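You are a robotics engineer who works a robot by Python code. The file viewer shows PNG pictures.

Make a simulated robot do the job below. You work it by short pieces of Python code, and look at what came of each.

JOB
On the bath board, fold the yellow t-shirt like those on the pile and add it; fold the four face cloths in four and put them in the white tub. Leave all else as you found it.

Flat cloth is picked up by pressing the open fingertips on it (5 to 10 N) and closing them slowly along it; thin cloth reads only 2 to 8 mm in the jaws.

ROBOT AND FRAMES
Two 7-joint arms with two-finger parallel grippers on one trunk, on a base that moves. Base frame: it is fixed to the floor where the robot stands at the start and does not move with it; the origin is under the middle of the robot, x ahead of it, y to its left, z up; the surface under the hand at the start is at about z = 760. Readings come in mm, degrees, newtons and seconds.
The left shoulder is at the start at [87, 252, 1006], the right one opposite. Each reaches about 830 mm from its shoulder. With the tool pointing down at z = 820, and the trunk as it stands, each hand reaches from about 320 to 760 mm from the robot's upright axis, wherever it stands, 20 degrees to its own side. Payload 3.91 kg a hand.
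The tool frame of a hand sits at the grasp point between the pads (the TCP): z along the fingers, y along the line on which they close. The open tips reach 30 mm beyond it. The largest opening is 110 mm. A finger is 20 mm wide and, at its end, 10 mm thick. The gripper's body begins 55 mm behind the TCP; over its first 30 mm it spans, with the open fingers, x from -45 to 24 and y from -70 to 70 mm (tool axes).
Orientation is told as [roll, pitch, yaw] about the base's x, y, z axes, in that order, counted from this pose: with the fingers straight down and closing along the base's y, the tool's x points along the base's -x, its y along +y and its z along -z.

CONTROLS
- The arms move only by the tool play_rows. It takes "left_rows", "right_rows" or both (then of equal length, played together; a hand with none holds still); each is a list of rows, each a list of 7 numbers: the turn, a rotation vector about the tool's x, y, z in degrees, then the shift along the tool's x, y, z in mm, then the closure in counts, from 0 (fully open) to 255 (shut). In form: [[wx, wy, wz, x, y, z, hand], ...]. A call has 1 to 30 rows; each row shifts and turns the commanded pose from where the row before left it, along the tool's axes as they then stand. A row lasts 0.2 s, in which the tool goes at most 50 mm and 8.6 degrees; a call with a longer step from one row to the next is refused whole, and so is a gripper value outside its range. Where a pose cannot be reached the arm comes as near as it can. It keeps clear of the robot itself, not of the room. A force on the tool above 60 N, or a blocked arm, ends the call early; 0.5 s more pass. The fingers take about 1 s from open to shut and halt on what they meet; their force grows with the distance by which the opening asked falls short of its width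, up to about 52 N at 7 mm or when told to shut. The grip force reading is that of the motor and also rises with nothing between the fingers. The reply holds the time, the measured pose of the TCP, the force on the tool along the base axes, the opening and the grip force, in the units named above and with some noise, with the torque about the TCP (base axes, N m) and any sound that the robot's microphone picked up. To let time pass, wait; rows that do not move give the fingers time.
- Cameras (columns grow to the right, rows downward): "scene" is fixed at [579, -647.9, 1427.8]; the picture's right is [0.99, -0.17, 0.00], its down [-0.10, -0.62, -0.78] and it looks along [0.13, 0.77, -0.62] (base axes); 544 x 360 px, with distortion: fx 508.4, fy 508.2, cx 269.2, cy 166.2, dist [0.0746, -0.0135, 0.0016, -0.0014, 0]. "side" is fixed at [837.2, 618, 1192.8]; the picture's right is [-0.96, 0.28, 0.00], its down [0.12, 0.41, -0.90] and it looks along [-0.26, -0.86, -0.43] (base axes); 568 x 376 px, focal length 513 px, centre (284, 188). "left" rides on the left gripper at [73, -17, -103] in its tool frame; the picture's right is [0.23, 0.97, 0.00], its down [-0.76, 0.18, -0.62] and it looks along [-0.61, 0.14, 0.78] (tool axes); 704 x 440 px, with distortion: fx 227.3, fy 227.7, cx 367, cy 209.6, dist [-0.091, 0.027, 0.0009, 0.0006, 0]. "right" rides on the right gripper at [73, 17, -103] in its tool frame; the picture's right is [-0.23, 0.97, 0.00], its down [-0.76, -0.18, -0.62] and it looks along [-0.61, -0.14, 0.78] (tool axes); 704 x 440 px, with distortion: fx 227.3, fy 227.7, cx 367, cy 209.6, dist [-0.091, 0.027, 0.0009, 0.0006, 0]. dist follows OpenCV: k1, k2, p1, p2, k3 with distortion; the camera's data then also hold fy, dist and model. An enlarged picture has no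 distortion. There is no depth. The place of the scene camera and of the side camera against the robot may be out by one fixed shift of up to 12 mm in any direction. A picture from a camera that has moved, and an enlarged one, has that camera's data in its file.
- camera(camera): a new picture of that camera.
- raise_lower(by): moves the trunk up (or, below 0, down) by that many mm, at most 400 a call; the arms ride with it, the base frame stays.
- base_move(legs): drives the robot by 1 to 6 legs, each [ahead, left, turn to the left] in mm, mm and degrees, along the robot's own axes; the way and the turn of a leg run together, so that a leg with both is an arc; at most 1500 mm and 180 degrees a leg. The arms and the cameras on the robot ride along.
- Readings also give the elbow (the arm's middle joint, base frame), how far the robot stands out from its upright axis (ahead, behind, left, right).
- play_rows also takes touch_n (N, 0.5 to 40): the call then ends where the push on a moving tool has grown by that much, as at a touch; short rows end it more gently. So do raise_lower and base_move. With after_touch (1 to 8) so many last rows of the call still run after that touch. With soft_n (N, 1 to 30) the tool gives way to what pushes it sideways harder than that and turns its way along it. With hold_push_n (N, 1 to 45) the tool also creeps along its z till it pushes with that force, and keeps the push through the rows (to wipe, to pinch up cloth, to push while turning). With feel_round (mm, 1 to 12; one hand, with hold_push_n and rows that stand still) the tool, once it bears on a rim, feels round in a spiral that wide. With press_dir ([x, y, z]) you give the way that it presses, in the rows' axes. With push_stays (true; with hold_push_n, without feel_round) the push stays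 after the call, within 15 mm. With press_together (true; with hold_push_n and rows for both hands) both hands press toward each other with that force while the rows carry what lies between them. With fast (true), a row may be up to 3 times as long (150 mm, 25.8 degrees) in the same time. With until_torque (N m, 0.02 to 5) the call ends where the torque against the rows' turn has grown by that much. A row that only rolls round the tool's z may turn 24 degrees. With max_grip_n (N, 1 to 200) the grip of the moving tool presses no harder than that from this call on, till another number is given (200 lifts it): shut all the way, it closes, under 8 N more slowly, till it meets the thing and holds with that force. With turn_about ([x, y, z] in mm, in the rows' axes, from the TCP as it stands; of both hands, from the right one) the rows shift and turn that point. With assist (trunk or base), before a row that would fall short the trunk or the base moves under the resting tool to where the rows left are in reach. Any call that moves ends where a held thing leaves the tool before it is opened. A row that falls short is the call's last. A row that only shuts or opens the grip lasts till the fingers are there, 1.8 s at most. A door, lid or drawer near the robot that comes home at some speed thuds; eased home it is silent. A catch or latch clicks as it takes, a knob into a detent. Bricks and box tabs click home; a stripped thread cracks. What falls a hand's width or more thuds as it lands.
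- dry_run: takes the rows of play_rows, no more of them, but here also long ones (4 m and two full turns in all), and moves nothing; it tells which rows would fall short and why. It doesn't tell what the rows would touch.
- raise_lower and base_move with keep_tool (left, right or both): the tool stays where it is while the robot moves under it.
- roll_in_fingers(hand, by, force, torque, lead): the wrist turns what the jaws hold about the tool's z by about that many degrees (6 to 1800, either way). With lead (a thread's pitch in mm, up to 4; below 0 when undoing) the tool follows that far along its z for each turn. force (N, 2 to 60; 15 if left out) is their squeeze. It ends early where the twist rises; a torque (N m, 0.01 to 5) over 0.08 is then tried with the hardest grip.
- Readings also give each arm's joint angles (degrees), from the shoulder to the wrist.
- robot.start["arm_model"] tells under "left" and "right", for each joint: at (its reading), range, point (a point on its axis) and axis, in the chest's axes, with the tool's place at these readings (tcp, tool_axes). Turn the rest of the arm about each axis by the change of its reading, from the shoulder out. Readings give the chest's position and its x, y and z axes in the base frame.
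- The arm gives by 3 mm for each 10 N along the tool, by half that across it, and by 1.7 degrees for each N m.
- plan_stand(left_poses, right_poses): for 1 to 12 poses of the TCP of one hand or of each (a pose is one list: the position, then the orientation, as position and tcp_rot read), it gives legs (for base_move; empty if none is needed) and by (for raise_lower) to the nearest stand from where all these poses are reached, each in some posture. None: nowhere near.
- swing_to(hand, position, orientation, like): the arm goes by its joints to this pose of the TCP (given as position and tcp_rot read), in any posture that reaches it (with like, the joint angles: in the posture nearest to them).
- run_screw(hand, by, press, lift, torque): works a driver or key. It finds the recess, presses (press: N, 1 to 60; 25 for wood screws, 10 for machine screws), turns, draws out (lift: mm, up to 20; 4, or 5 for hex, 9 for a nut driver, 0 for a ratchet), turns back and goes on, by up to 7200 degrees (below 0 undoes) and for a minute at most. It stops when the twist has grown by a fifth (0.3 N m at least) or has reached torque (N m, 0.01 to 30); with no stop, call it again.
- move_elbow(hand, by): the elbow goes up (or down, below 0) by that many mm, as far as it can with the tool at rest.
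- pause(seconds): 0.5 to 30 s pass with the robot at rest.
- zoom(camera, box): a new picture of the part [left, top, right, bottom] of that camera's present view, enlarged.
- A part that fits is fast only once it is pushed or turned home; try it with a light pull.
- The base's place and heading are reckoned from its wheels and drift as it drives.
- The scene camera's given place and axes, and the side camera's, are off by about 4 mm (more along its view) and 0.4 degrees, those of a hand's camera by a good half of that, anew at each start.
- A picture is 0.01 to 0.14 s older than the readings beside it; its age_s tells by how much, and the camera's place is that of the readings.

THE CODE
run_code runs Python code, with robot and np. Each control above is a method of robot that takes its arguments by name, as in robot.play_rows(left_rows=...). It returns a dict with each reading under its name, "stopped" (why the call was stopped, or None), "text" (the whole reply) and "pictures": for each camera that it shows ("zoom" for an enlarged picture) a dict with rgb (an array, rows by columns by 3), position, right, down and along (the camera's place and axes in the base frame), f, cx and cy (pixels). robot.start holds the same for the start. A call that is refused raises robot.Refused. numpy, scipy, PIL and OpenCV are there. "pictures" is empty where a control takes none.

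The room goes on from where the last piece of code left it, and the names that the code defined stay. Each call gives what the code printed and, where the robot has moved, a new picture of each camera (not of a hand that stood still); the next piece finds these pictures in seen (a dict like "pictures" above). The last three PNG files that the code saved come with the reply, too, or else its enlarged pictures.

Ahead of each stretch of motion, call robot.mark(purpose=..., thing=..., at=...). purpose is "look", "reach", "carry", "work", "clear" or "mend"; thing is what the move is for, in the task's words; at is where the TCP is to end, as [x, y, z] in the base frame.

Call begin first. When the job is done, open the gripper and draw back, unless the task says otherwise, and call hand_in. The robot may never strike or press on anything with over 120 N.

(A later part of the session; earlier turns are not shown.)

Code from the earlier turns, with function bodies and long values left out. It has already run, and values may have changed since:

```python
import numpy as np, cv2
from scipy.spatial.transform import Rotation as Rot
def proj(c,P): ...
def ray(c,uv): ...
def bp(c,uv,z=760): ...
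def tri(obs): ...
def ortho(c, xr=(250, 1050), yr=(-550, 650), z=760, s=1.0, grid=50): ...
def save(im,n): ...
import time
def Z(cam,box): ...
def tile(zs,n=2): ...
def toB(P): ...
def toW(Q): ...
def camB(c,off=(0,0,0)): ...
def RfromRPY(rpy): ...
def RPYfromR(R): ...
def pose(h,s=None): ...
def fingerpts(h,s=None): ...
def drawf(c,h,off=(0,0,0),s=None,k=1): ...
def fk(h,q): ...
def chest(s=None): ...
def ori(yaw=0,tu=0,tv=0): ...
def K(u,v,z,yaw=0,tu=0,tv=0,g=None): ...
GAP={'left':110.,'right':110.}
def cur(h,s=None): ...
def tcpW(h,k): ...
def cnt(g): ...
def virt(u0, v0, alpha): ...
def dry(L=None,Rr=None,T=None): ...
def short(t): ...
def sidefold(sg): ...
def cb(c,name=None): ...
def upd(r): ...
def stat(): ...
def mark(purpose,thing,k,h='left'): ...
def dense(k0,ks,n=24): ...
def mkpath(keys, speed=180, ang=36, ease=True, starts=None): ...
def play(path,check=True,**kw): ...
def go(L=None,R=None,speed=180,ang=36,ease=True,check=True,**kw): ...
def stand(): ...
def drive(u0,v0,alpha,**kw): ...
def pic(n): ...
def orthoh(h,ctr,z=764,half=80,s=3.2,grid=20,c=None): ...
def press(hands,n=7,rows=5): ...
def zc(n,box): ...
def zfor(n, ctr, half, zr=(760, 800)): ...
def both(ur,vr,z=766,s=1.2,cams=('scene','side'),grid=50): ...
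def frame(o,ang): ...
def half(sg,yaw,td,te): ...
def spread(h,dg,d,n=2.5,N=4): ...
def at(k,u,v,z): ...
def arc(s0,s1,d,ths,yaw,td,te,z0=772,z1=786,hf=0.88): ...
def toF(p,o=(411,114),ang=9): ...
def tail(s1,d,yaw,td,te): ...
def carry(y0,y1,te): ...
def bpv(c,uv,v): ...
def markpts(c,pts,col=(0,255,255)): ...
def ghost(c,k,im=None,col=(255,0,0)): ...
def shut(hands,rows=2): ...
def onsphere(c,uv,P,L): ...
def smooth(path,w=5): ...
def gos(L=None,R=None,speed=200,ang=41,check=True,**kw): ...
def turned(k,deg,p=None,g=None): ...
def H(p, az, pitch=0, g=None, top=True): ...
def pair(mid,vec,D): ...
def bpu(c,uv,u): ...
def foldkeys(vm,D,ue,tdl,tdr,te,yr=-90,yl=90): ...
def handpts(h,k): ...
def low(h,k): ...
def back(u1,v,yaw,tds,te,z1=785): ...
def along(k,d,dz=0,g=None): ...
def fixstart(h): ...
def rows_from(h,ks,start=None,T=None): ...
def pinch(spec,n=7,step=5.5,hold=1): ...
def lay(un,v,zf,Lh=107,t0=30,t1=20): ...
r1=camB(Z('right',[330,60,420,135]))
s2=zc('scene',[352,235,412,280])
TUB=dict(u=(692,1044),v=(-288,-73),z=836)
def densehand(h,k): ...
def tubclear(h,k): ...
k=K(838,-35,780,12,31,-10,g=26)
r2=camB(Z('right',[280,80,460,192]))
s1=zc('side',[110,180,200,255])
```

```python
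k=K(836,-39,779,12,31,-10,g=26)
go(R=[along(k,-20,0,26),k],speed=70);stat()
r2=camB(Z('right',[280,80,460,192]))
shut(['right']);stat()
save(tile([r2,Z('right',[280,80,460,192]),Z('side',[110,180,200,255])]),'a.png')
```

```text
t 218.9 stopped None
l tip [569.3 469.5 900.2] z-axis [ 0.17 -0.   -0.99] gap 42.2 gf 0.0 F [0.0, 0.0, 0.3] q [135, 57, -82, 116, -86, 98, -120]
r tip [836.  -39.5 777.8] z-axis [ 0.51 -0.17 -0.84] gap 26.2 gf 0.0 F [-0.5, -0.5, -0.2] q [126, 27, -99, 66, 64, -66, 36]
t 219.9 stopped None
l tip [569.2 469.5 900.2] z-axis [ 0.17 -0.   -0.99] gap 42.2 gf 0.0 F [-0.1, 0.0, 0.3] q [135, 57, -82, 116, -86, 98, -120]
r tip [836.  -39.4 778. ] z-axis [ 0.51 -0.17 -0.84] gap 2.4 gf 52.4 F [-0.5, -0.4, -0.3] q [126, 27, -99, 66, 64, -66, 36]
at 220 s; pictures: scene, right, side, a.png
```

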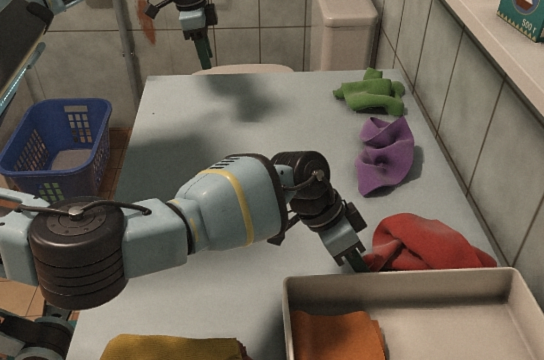

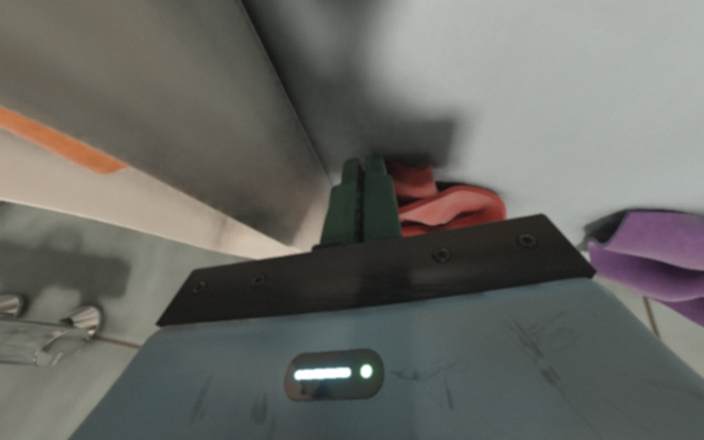

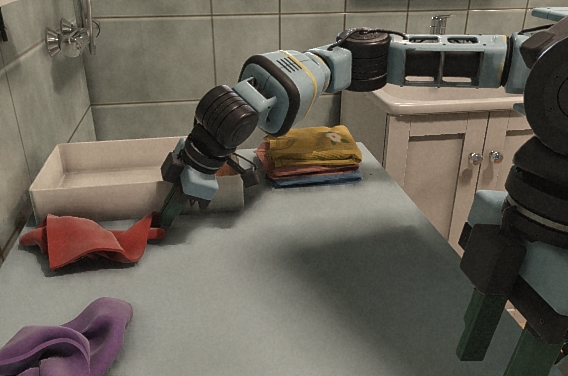

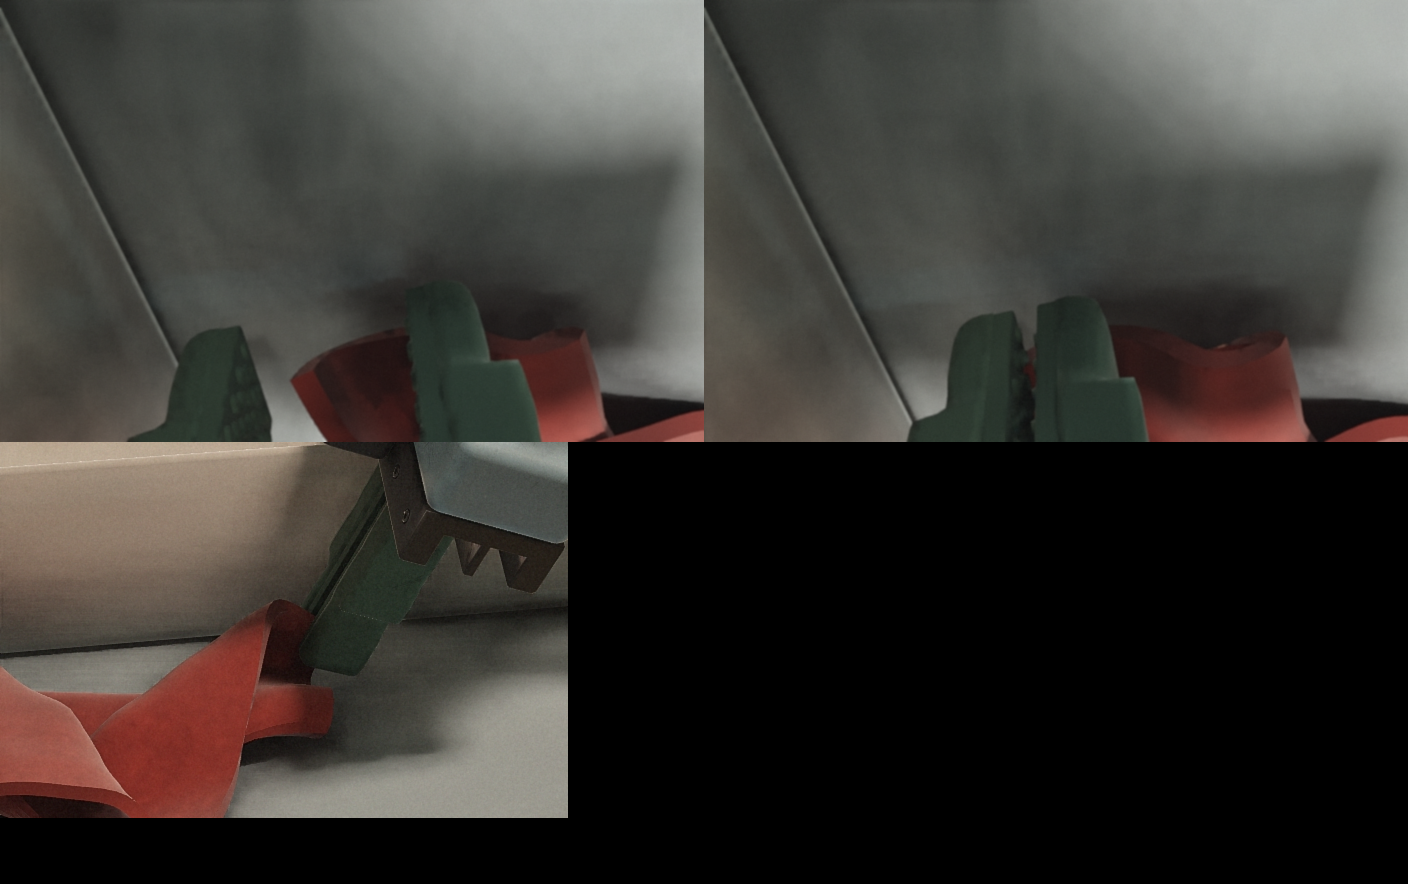

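```python
Rr=[K(820,-28,830,12,30,-8),K(760,0,940,15,28,0),K(680,70,1050,20,26,5),K(630,130,1112,25,25,8)]
L=[K(572,465,900,15,8,-8,g=44),K(585,440,895,45,5,-35,g=46),K(600,400,885,75,2,-62,g=48),H((610,350,878),-90,-6,50)]
print(short(dry(L,Rr)))
mark('carry','red face cloth',Rr[-1],'right')
gos(L=L,R=Rr,speed=200);upd(robot.pause(seconds=1));stat()
def views(P,cam):
    a=zfor('side',(P[0],P[1]),(120,100),(760,P[2]));b=zfor('scene',(P[0],P[1]),(120,100),(760,P[2]));c=camB(Z(cam,[190,0,540,220]))
    return a,b,c
a,b,c=views(cur('right')['p'],'left');save(tile([a,b,c]),'a.png')
```

```text
every row is in reach
t 225.4 stopped None
l tip [610.3 349.7 877.7] z-axis [ 0.   -0.99 -0.11] gap 48.2 gf 0.1 F [-0.5, 0.3, 0.4] q [99, 58, -71, 95, -20, 54, -89]
r tip [ 630.7  129.9 1112. ] z-axis [ 0.42  0.14 -0.9 ] gap 2.4 gf 51.6 F [-0.3, -0.4, -0.9] q [156, 24, -79, 86, 98, -96, 41]
at 226 s; pictures: scene, right, left, side, a.png
```

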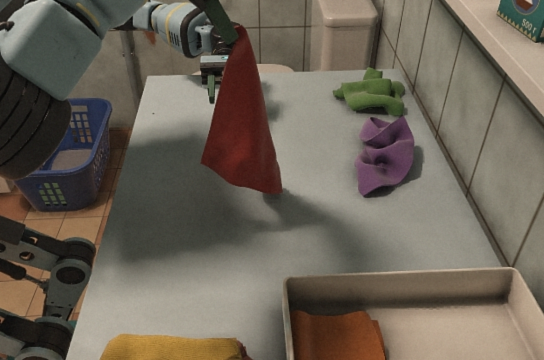

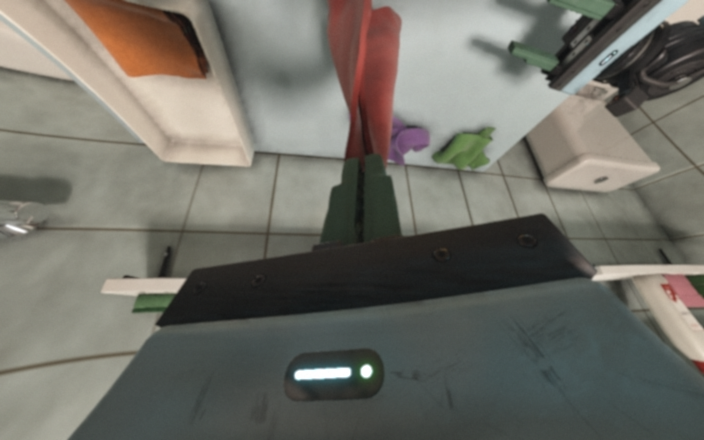

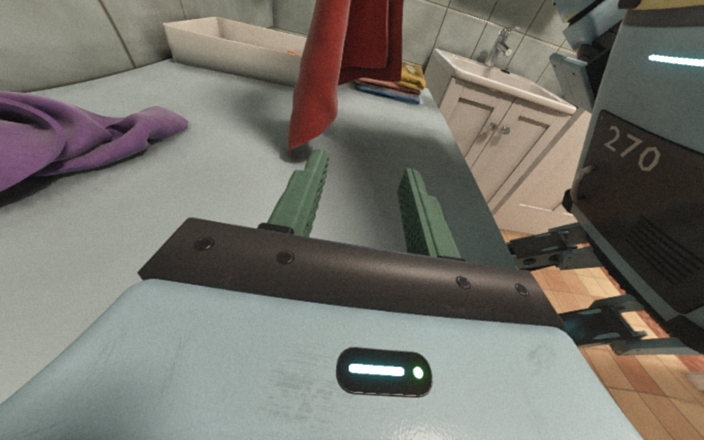

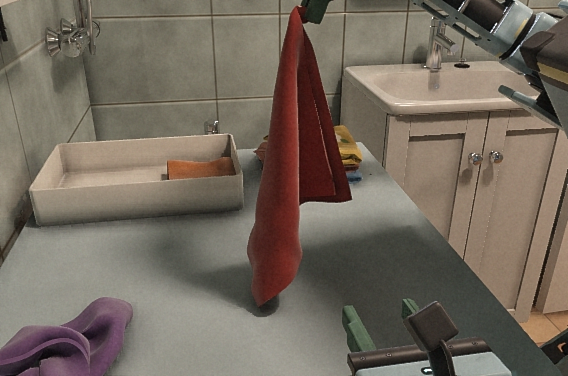

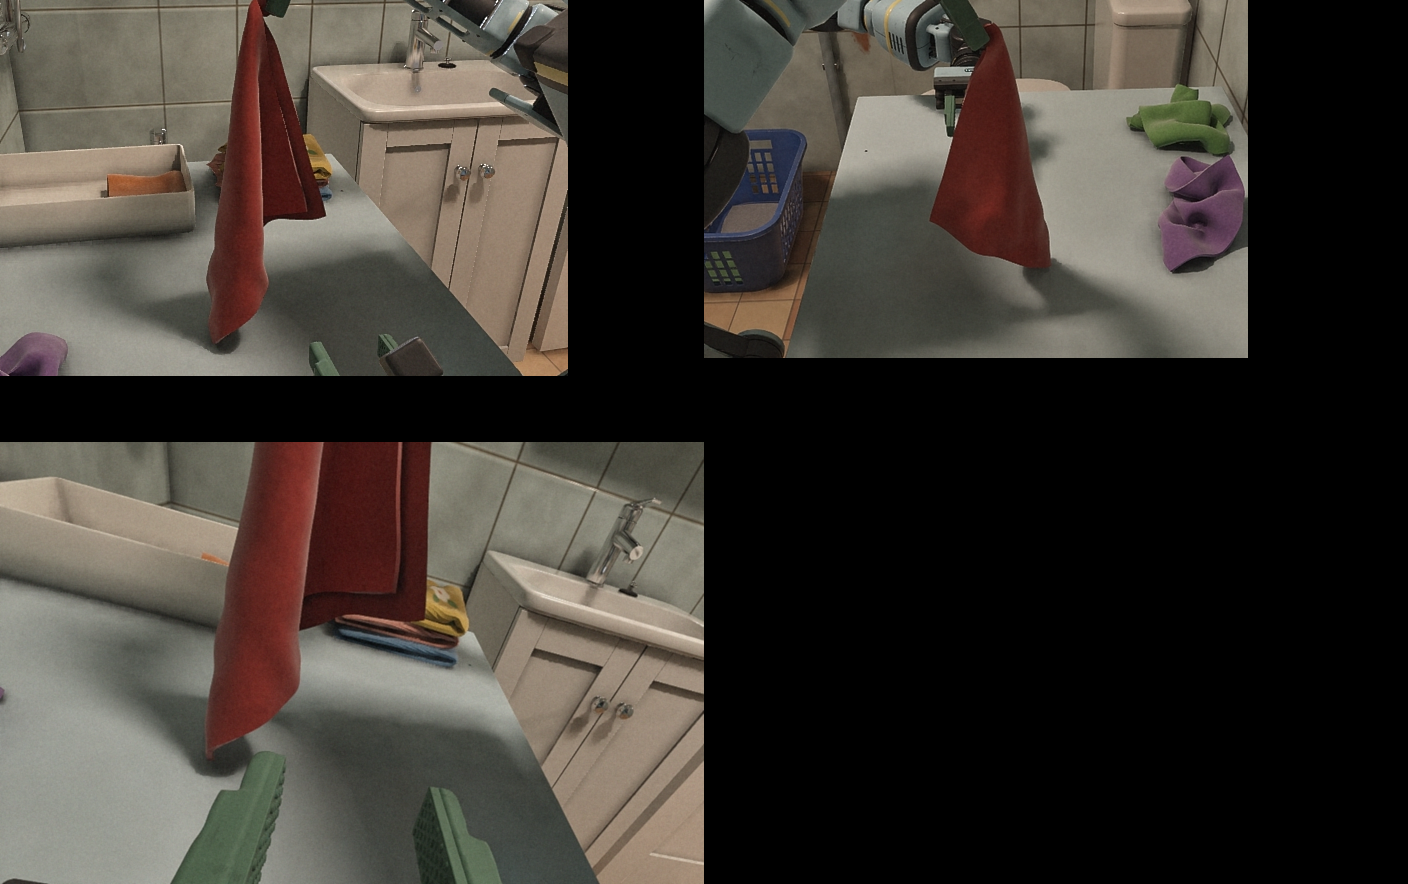

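```python
P=cur('right')['p']
a=zc('side',[280,140,370,220]);b=zc('scene',[185,125,275,205]);c=camB(Z('left',[320,20,430,100]));d=camB(Z('right',[300,0,440,100]))
save(tile([a,b,c,d]),'a.png')
```

```text
at 229 s; pictures: a.png
```

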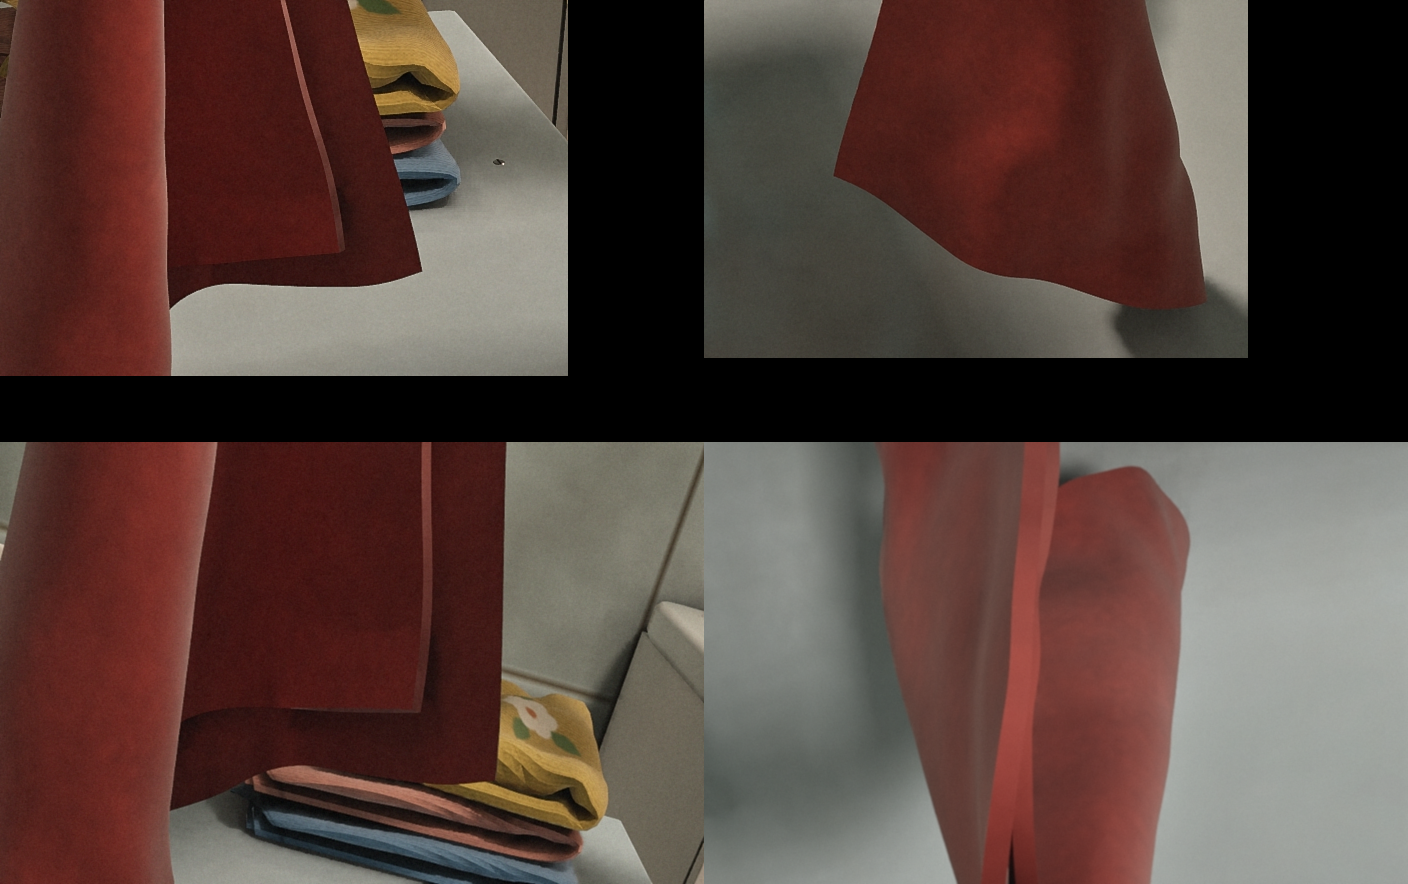

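```python
Dp,e=tri([(a,(422,271)),(b,(130,175)),(c,(497,338))]);Bp,e2=tri([(a,(343,250)),(c,(420,270))])
print(np.round(Dp),e,np.round(Bp),e2,np.linalg.norm(Dp-P))
E,e=tri([(a,(215,285)),(b,(285,272))]);print('edge',np.round(E),e)
def rotabout(Q,P,P2,deg): return np.array(P2)+Rot.from_euler('z',deg,degrees=True).apply(Q-P)
c0=cur('right');P2=np.array([620,120,1118.]);deg=-72
D2=rotabout(Dp,P,P2,deg);az=np.degrees(np.arctan2(E[1]-Dp[1],E[0]-Dp[0]))+deg;print(np.round(D2),az)
kg=H(D2+[0,0,7],az,0,40)
print(short(dry([along(kg,-110),along(kg,-70),along(kg,15)],[turned(c0,deg/2,P2),turned(c0,deg,P2),turned(c0,deg,P2)])),low('left',kg))
```

```text
[563. 127. 884.] [4.264534642391704, 1.2370109553045319, 4.437166176551666] [593. 157. 905.] [2.0690242828873493, 2.069024282887272] 237.4786556306983
edge [617.  92. 863.] [5.188287242827572, 5.18828724282739]
[596. 184. 890.] -105.35745543615684
every row is in reach {'finger': 887, 'body': 852, 'cam': 955, 'wrist': 847}
at 229 s; pictures: scene, side
```

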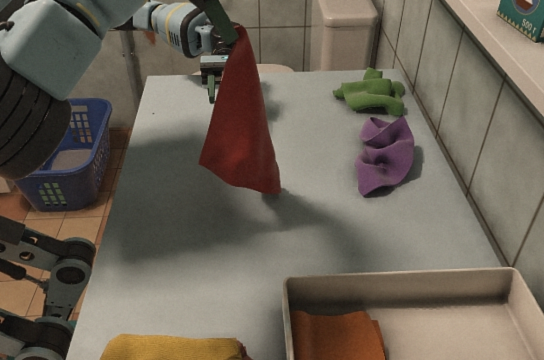

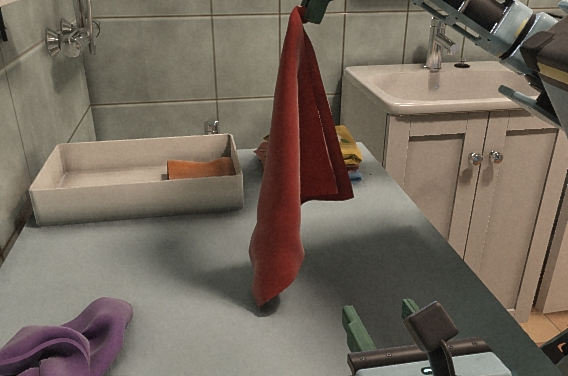

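```python
deg=-85;P2=np.array([615,120,1096.]);D2=rotabout(Dp,P,P2,deg);print(D2)
kg=H(D2+[0,0,7],-78,0,40)
mark('reach','red face cloth',kg,'left')
gos(L=[H((600,320,878),-86,-4,46),H((596,290,876),-82,-2,42),along(kg,-75,0,40)],R=[turned(c0,deg*.45,(625,125,1114)),turned(c0,deg*.9,(617,121,1112)),turned(c0,deg,P2)]);stat()
def views(Q,cam,half=55):
    a=zfor('side',Q[:2],(half,half),(Q[2]-half,Q[2]+half));b=zfor('scene',Q[:2],(half,half),(Q[2]-half,Q[2]+half));c=camB(Z(cam,[240,20,500,183]))
    return a,b,c
time.sleep(1.0)
a,b,c=views(D2,'left');save(tile([{'rgb':markpts(x,[D2])} for x in(a,b,c)]+[Z('right',[240,0,500,183])]),'a.png')
```

```text
[606.17302703 187.31903938 868.43387035]
Traceback (most recent call last):
  File "code87", line 5, in <module>
    gos(L=[H((600,320,878),-86,-4,46),H((596,290,876),-82,-2,42),along(kg,-75,0,40)],R=[turned(c0,deg*.45,(625,125,1114)),turned(c0,deg*.9,(617,121,1112)),turned(c0,deg,P2)]);stat()
    ~~~^^^^^^^^^^^^^^^^^^^^^^^^^^^^^^^^^^^^^^^^^^^^^^^^^^^^^^^^^^^^^^^^^^^^^^^^^^^^^^^^^^^^^^^^^^^^^^^^^^^^^^^^^^^^^^^^^^^^^^^^^^^^^^^^^^^^^^^^^^^^^^^^^^^^^^^^^^^^^^^^^^^^^^^
  File "code57", line 15, in gos
    return play(smooth(mkpath(keys,speed,ang,False)),check,**kw)
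  File "code12", line 48, in play
    if not t.startswith('every'): raise RuntimeError('DRY: '+t[:700])
                                  ^^^^^^^^^^^^^^^^^^^^^^^^^^^^^^^^^^^
RuntimeError: DRY: right hand would fall short: row 10, 11, 12, 13, 14, 15 (row 10: the arm would meet the robot's body; short by 1.0 mm and 5.0 degrees; the last pose is in reach with the trunk moved by 50.0 mm; with assist the robot looks for a place from which the rows are in reach)
at 229 s; pictures: scene, side
```

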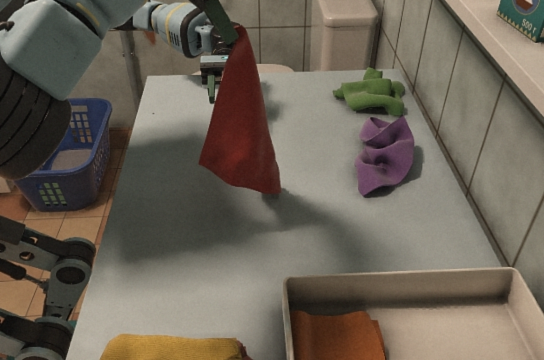

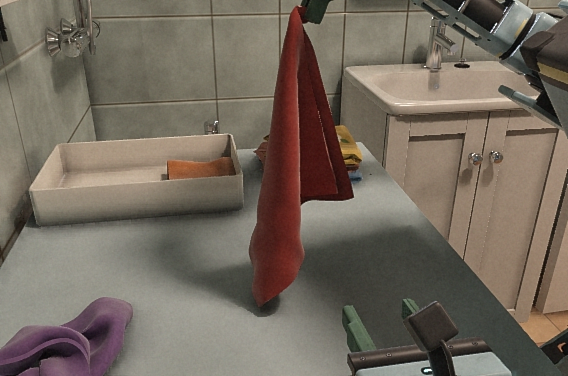

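```python
P2=np.array([615,110,1096.]);D2=rotabout(Dp,P,P2,deg);kg=H(D2+[0,0,7],-78,0,40)
gos(L=[H((600,320,878),-86,-4,46),H((596,290,876),-82,-2,42),along(kg,-75,0,40)],R=[K(625,122,1114,-13,23,0),K(617,112,1112,-52,19,-10),K(615,110,1096,-60,18,-12)]);stat()
def views(Q,cam,half=55):
    a=zfor('side',Q[:2],(half,half),(Q[2]-half,Q[2]+half));b=zfor('scene',Q[:2],(half,half),(Q[2]-half,Q[2]+half));c=camB(Z(cam,[240,20,500,183]))
    return a,b,c
time.sleep(1.0)
a,b,c=views(D2,'left');save(tile([{'rgb':markpts(x,[D2])} for x in(a,b,c)]+[Z('right',[240,0,500,183])]),'a.png')
```

```text
t 231.9 stopped None
l tip [590.9 251.2 876.5] z-axis [ 0.21 -0.98  0.  ] gap 39.2 gf 0.0 F [-0.6, 0.2, 0.4] q [92, 53, -71, 112, -19, 22, -92]
r tip [ 615.1  110.4 1097. ] z-axis [ 0.31 -0.21 -0.93] gap 2.2 gf 52.3 F [-0.3, -0.4, -0.7] q [163, 15, -91, 80, 103, -108, 122]
at 233 s; pictures: scene, right, left, side, a.png
```

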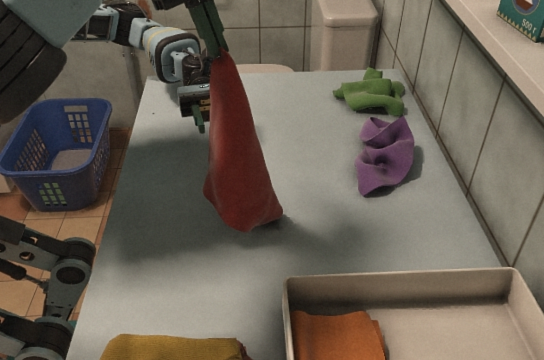

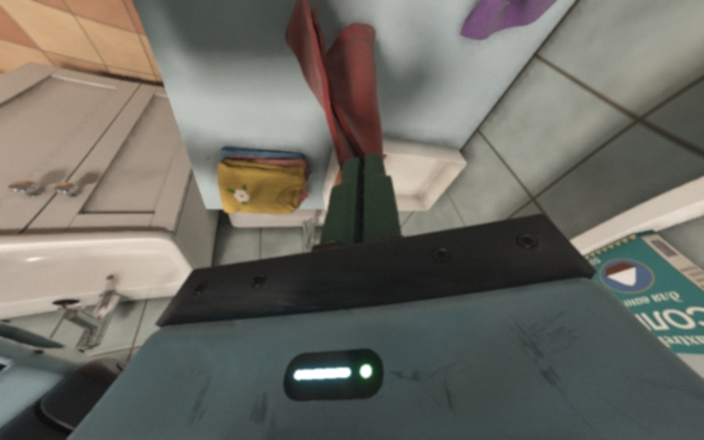

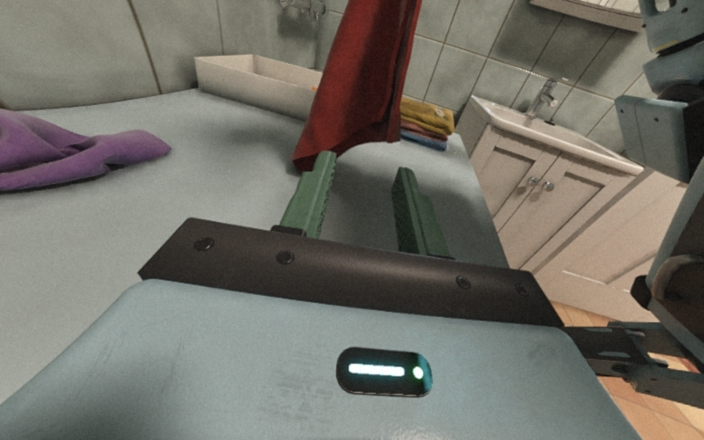

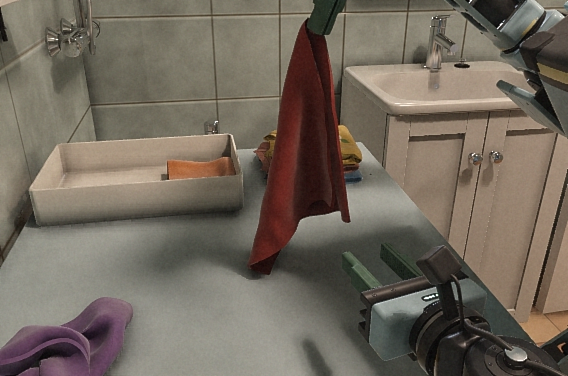

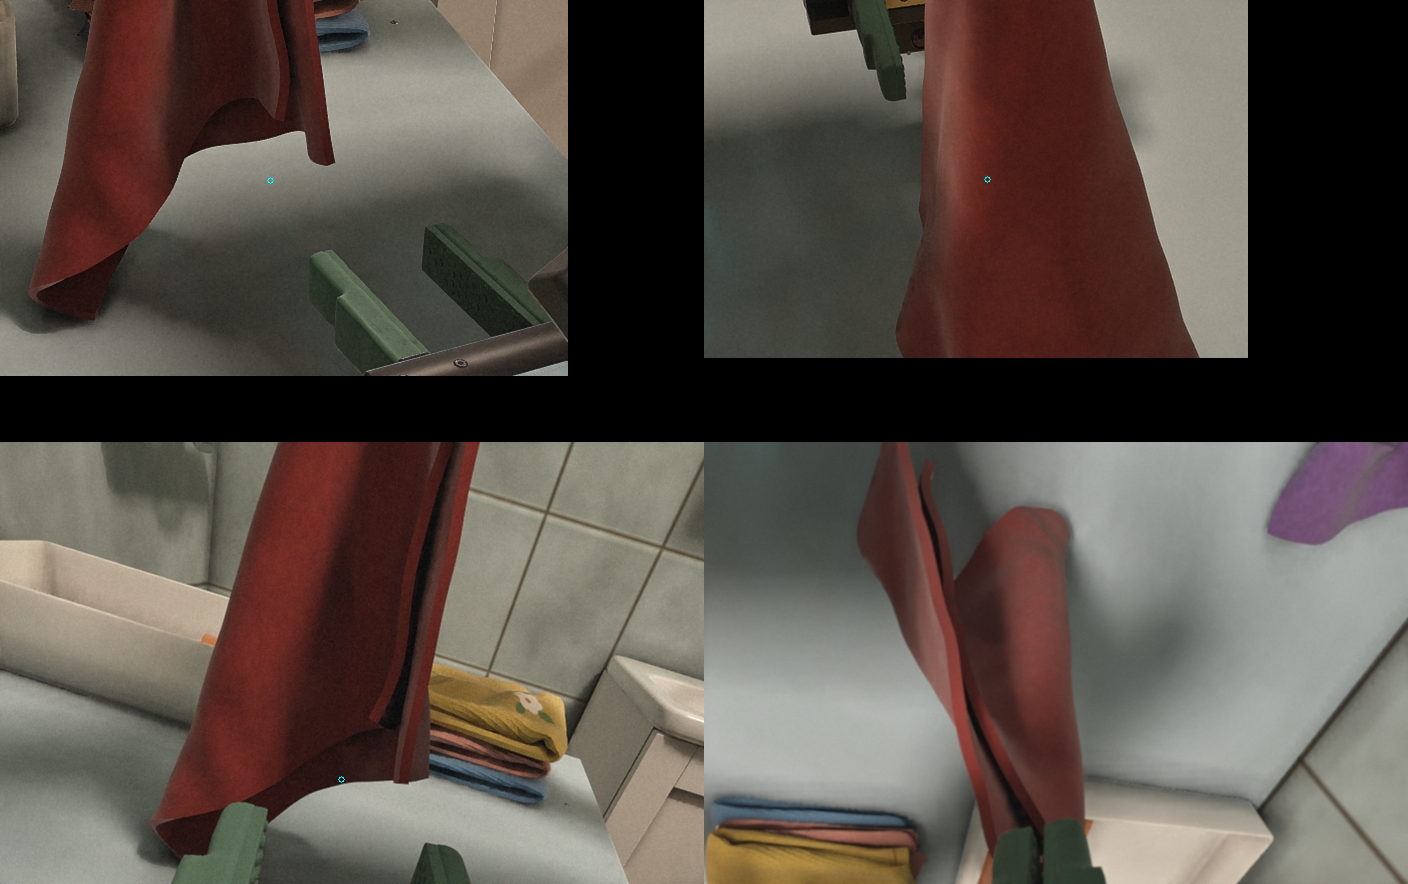

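```python
a,b,c=views(D2,'left');P=cur('right')['p']
Dp,e=tri([(a,(331,163)),(c,(401,340))]);Bp,e2=tri([(a,(283,119)),(c,(376,280))])
print(np.round(Dp),e,np.round(Bp),e2,np.linalg.norm(Dp-P),onsphere(a,(331,163),P,238),onsphere(c,(401,340),P,238))
kg=along(H(Dp+[0,0,6],-88,4,26),17,0,26)
save(tile([{'rgb':ghost(x,kg,markpts(x,[Dp,Bp]),(0,255,0))} for x in(a,c)]),'a.png')
```

```text
[583. 187. 879.] [1.0850449605918238, 1.0850449605919588] [599. 166. 890.] [1.168642668241801, 1.1686426682416846] 233.66522025860962 [array([615., 288., 939.]), array([577., 170., 870.])] [array([583., 227., 892.]), array([585., 151., 864.])]
at 233 s; pictures: a.png
```

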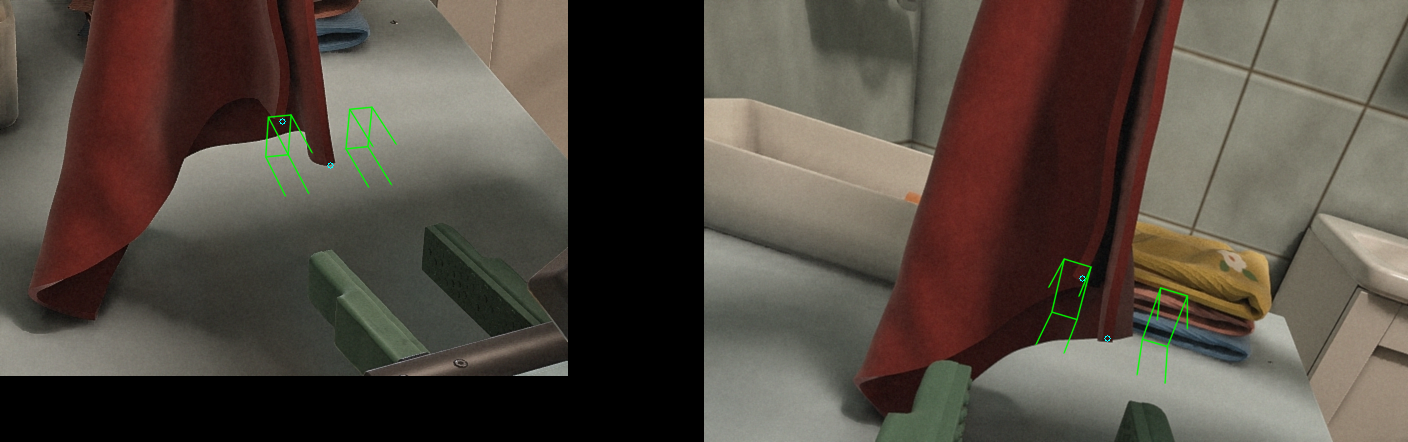

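```python
kg=H((580,168,885),-92,4,20)
go(L=[along(kg,-40,0,22),kg],speed=90);stat()
a=zfor('side',(583,180),(40,40),(850,920));c=camB(Z('left',[280,80,460,220]))
save(tile([a,c]),'a.png')
```

```text
t 234.7 stopped None
l tip [579.7 168.  884.9] z-axis [-0.04 -1.    0.07] gap 20.4 gf 0.0 F [-0.5, 0.4, 0.5] q [95, 38, -73, 100, -19, 33, -93]
r tip [ 615.1  110.4 1097.1] z-axis [ 0.31 -0.21 -0.93] gap 2.2 gf 51.8 F [-0.4, -0.5, -0.7] q [163, 15, -91, 80, 103, -108, 122]
at 235 s; pictures: scene, left, side, a.png
```

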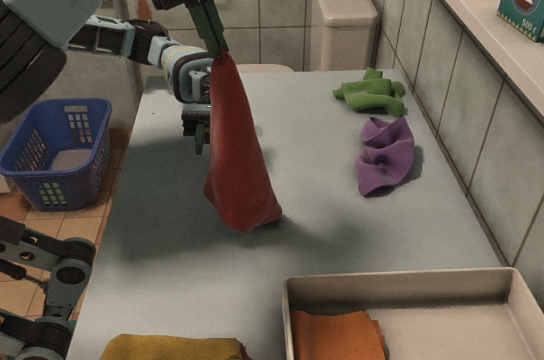

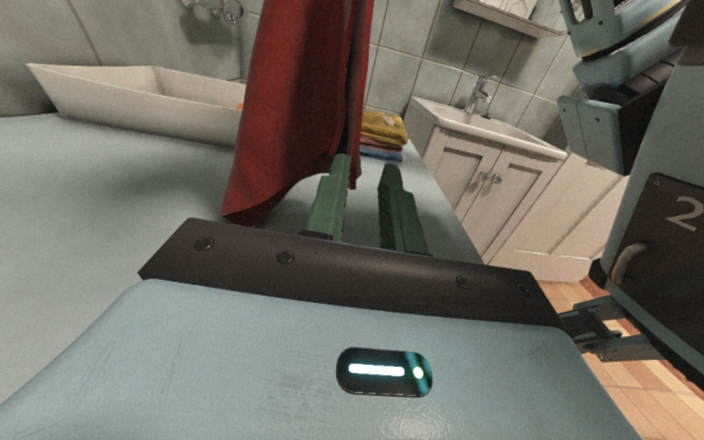

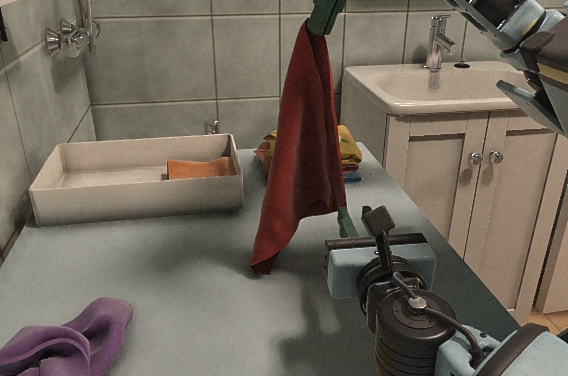

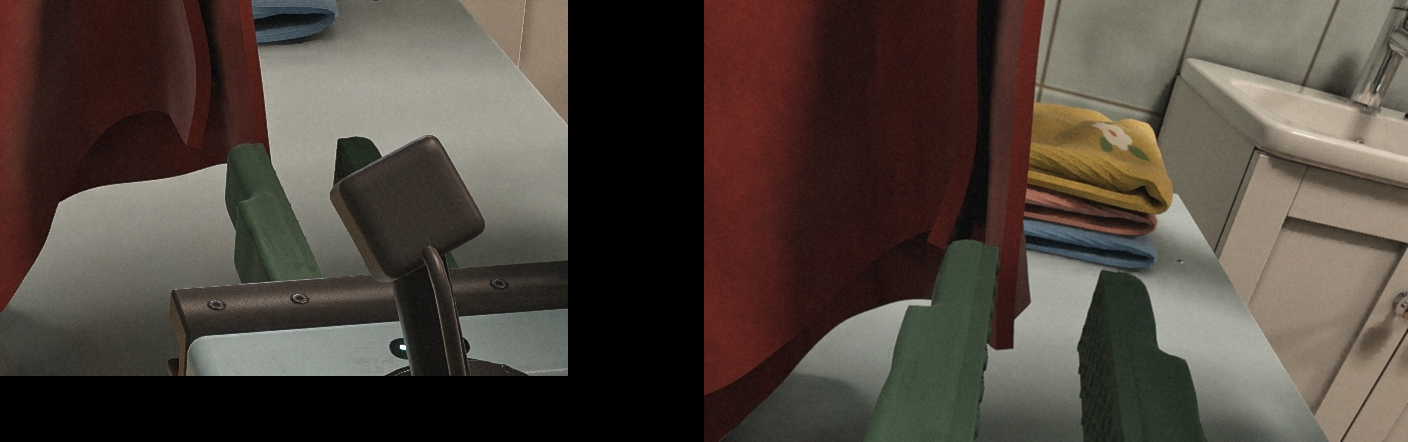

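```python
d_=ray(c,(297,348));print([np.round(c['position']+d_*t) for t in(130,140,150,160)])
A_=np.array([583.,187,879]);r_=np.array([615.,288,939])-np.array([577.,170,870]);r_/=np.linalg.norm(r_)
M=np.stack([d_,-r_],1);t=np.linalg.lstsq(M,A_-c['position'],rcond=None)[0];Dq=c['position']+d_*t[0];print(Dq,A_+r_*t[1])
kk=cur('left');print('in tool',kk['R'].T@(Dq-kk['p']))
```

```text
[array([590., 192., 884.]), array([589., 183., 879.]), array([588., 174., 875.]), array([587., 166., 870.])]
[592.23699974 215.08157268 897.7739364 ] [592.36366738 216.07665135 896.00244867]
in tool [ 16.15395217 -10.80075504 -46.54312908]
at 235 s; pictures: none, as the robot has not moved
```

```python
go(L=[H((582,156,882),-92,4,20)],speed=60)
c2=camB(Z('left',[280,80,460,220]))
shut(['left']);stat()
save(tile([c2,Z('left',[280,80,460,220]),zfor('side',(583,170),(40,40),(850,920))]),'a.png')
```

```text
t 236.6 stopped None
l tip [582.4 155.6 882. ] z-axis [-0.04 -1.    0.07] gap 2.2 gf 51.5 F [-0.6, 0.4, 0.6] q [96, 36, -74, 99, -19, 33, -93]
r tip [ 615.1  110.3 1097.1] z-axis [ 0.31 -0.21 -0.93] gap 2.2 gf 52.5 F [-0.4, -0.4, -0.6] q [163, 15, -91, 80, 103, -108, 122]
at 237 s; pictures: scene, left, side, a.png
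```

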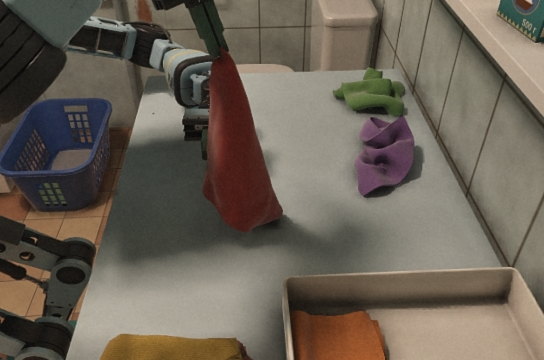

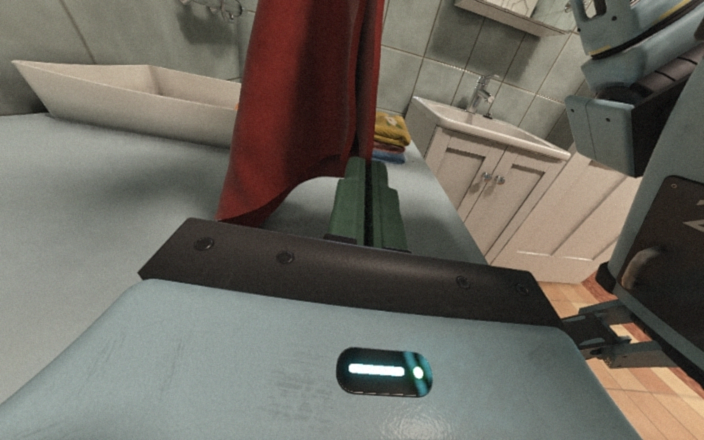

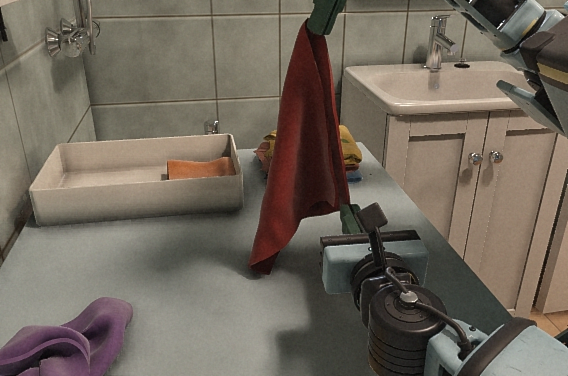

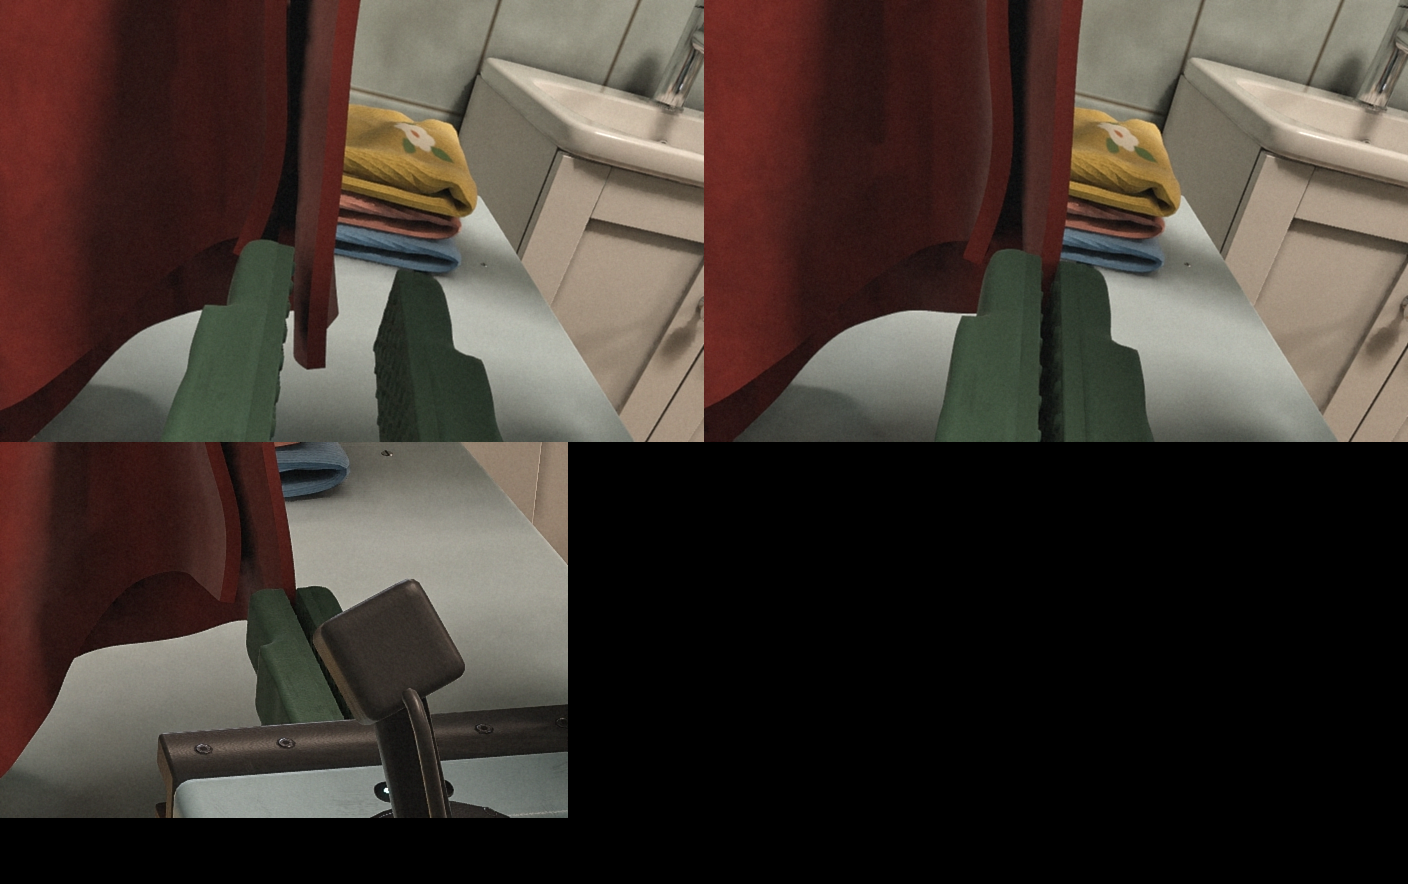

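```python
import time
stat()
a=pic('scene');b=pic('side');c=pic('left');d=pic('right')
save(tile([a,b,c,d]),'v.png')
```

```text
t 236.6 stopped None
l tip [582.4 155.6 882. ] z-axis [-0.04 -1.    0.07] gap 2.2 gf 51.5 F [-0.6, 0.4, 0.6] q [96, 36, -74, 99, -19, 33, -93]
r tip [ 615.1  110.3 1097.1] z-axis [ 0.31 -0.21 -0.93] gap 2.2 gf 52.5 F [-0.4, -0.4, -0.6] q [163, 15, -91, 80, 103, -108, 122]
at 237 s; pictures: v.png
```

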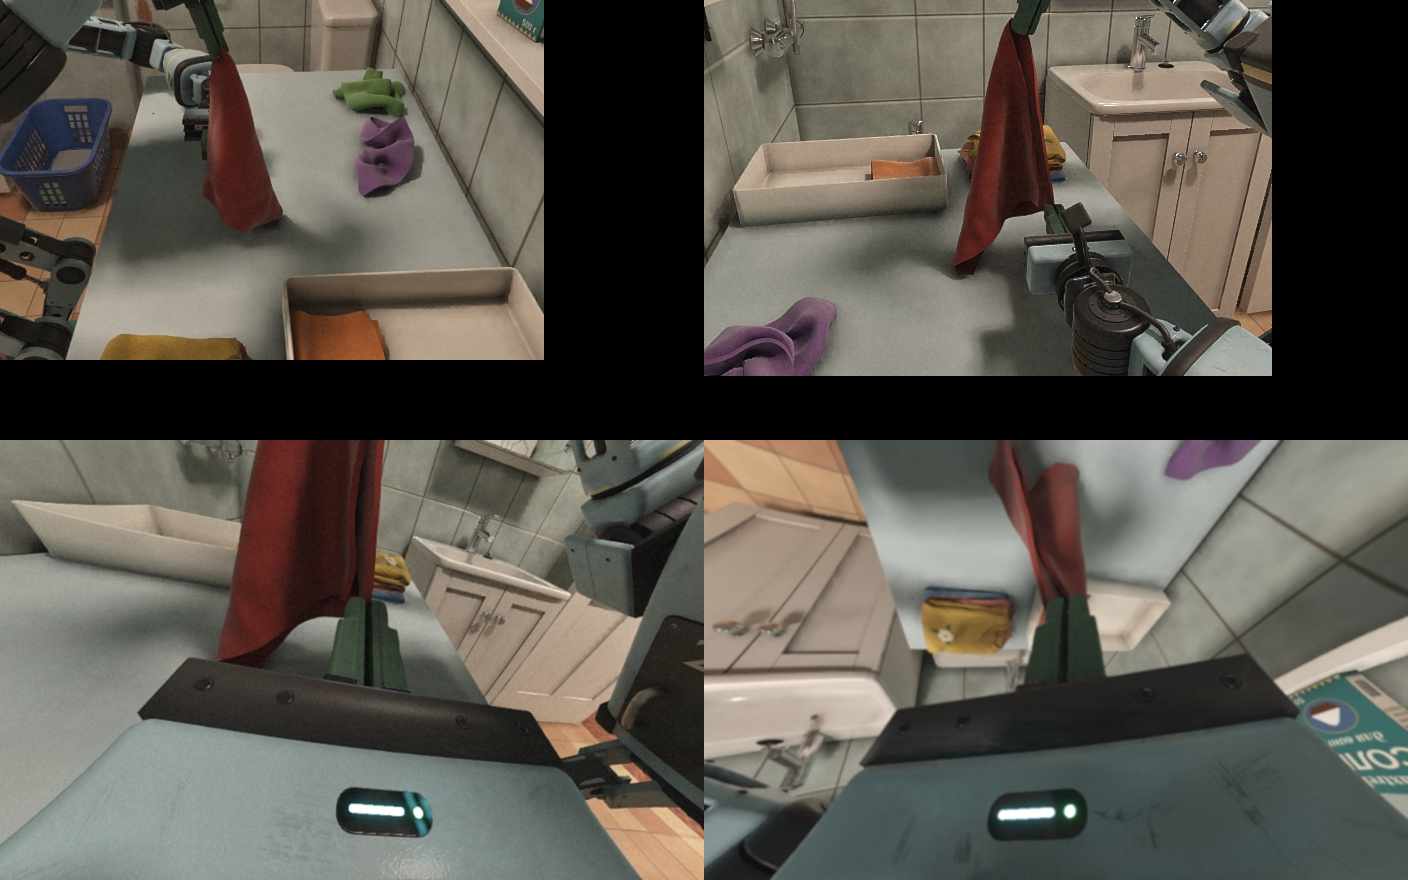

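```python
D=222
wp=[((592,148,1008),(-25,110,-190),H((0,0,0),-92,-12),K(0,0,0,-70,17,-3)),
    ((572,182,1040),(-12,180,-120),H((0,0,0),-91,-38),K(0,0,0,-80,11,10)),
    ((550,215,1062),(-3,218,-38),H((0,0,0),-90,-60),K(0,0,0,-87,4,19)),
    ((540,228,1068),(0,1,0),H((0,0,0),-90,-68),H((0,0,0),90,-68))]
L=[];Rr=[]
for mid,vec,kl,kr in wp:
    pl,pr=pair(mid,vec,D);L.append(at(kl,*pl));Rr.append(at(kr,*pr))
print([np.round(np.degrees(Rot.from_matrix(a['R'].T@b['R']).magnitude())) for a,b in zip([cur('right')]+Rr,Rr)])
print([np.round(np.degrees(Rot.from_matrix(a['R'].T@b['R']).magnitude())) for a,b in zip([cur('left')]+L,L)])
print(short(dry(L,Rr)))
mark('work','spread the red face cloth',L[-1],'left')
r=gos(L=L,R=Rr,speed=150)
stat()
a=pic('scene');b=pic('side');c=pic('left');d=pic('right')
save(tile([a,b,c,d]),'v.png')
```

```text
[np.float64(15.0), np.float64(18.0), np.float64(14.0), np.float64(6.0)]
[np.float64(16.0), np.float64(26.0), np.float64(22.0), np.float64(8.0)]
every row is in reach
t 239.9 stopped None
l tip [ 538.8  338.9 1067.6] z-axis [ 0.01 -0.37 -0.93] gap 2.2 gf 52.4 F [-0.3, -0.6, 0.0] q [156, 42, -83, 98, -53, 92, -25]
r tip [ 539.6  117.1 1068.2] z-axis [ 0.01  0.38 -0.93] gap 2.2 gf 52.6 F [0.0, 0.9, -0.4] q [154, 35, -82, 96, 126, -90, 160]
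at 240 s; pictures: scene, right, left, side, v.png
```

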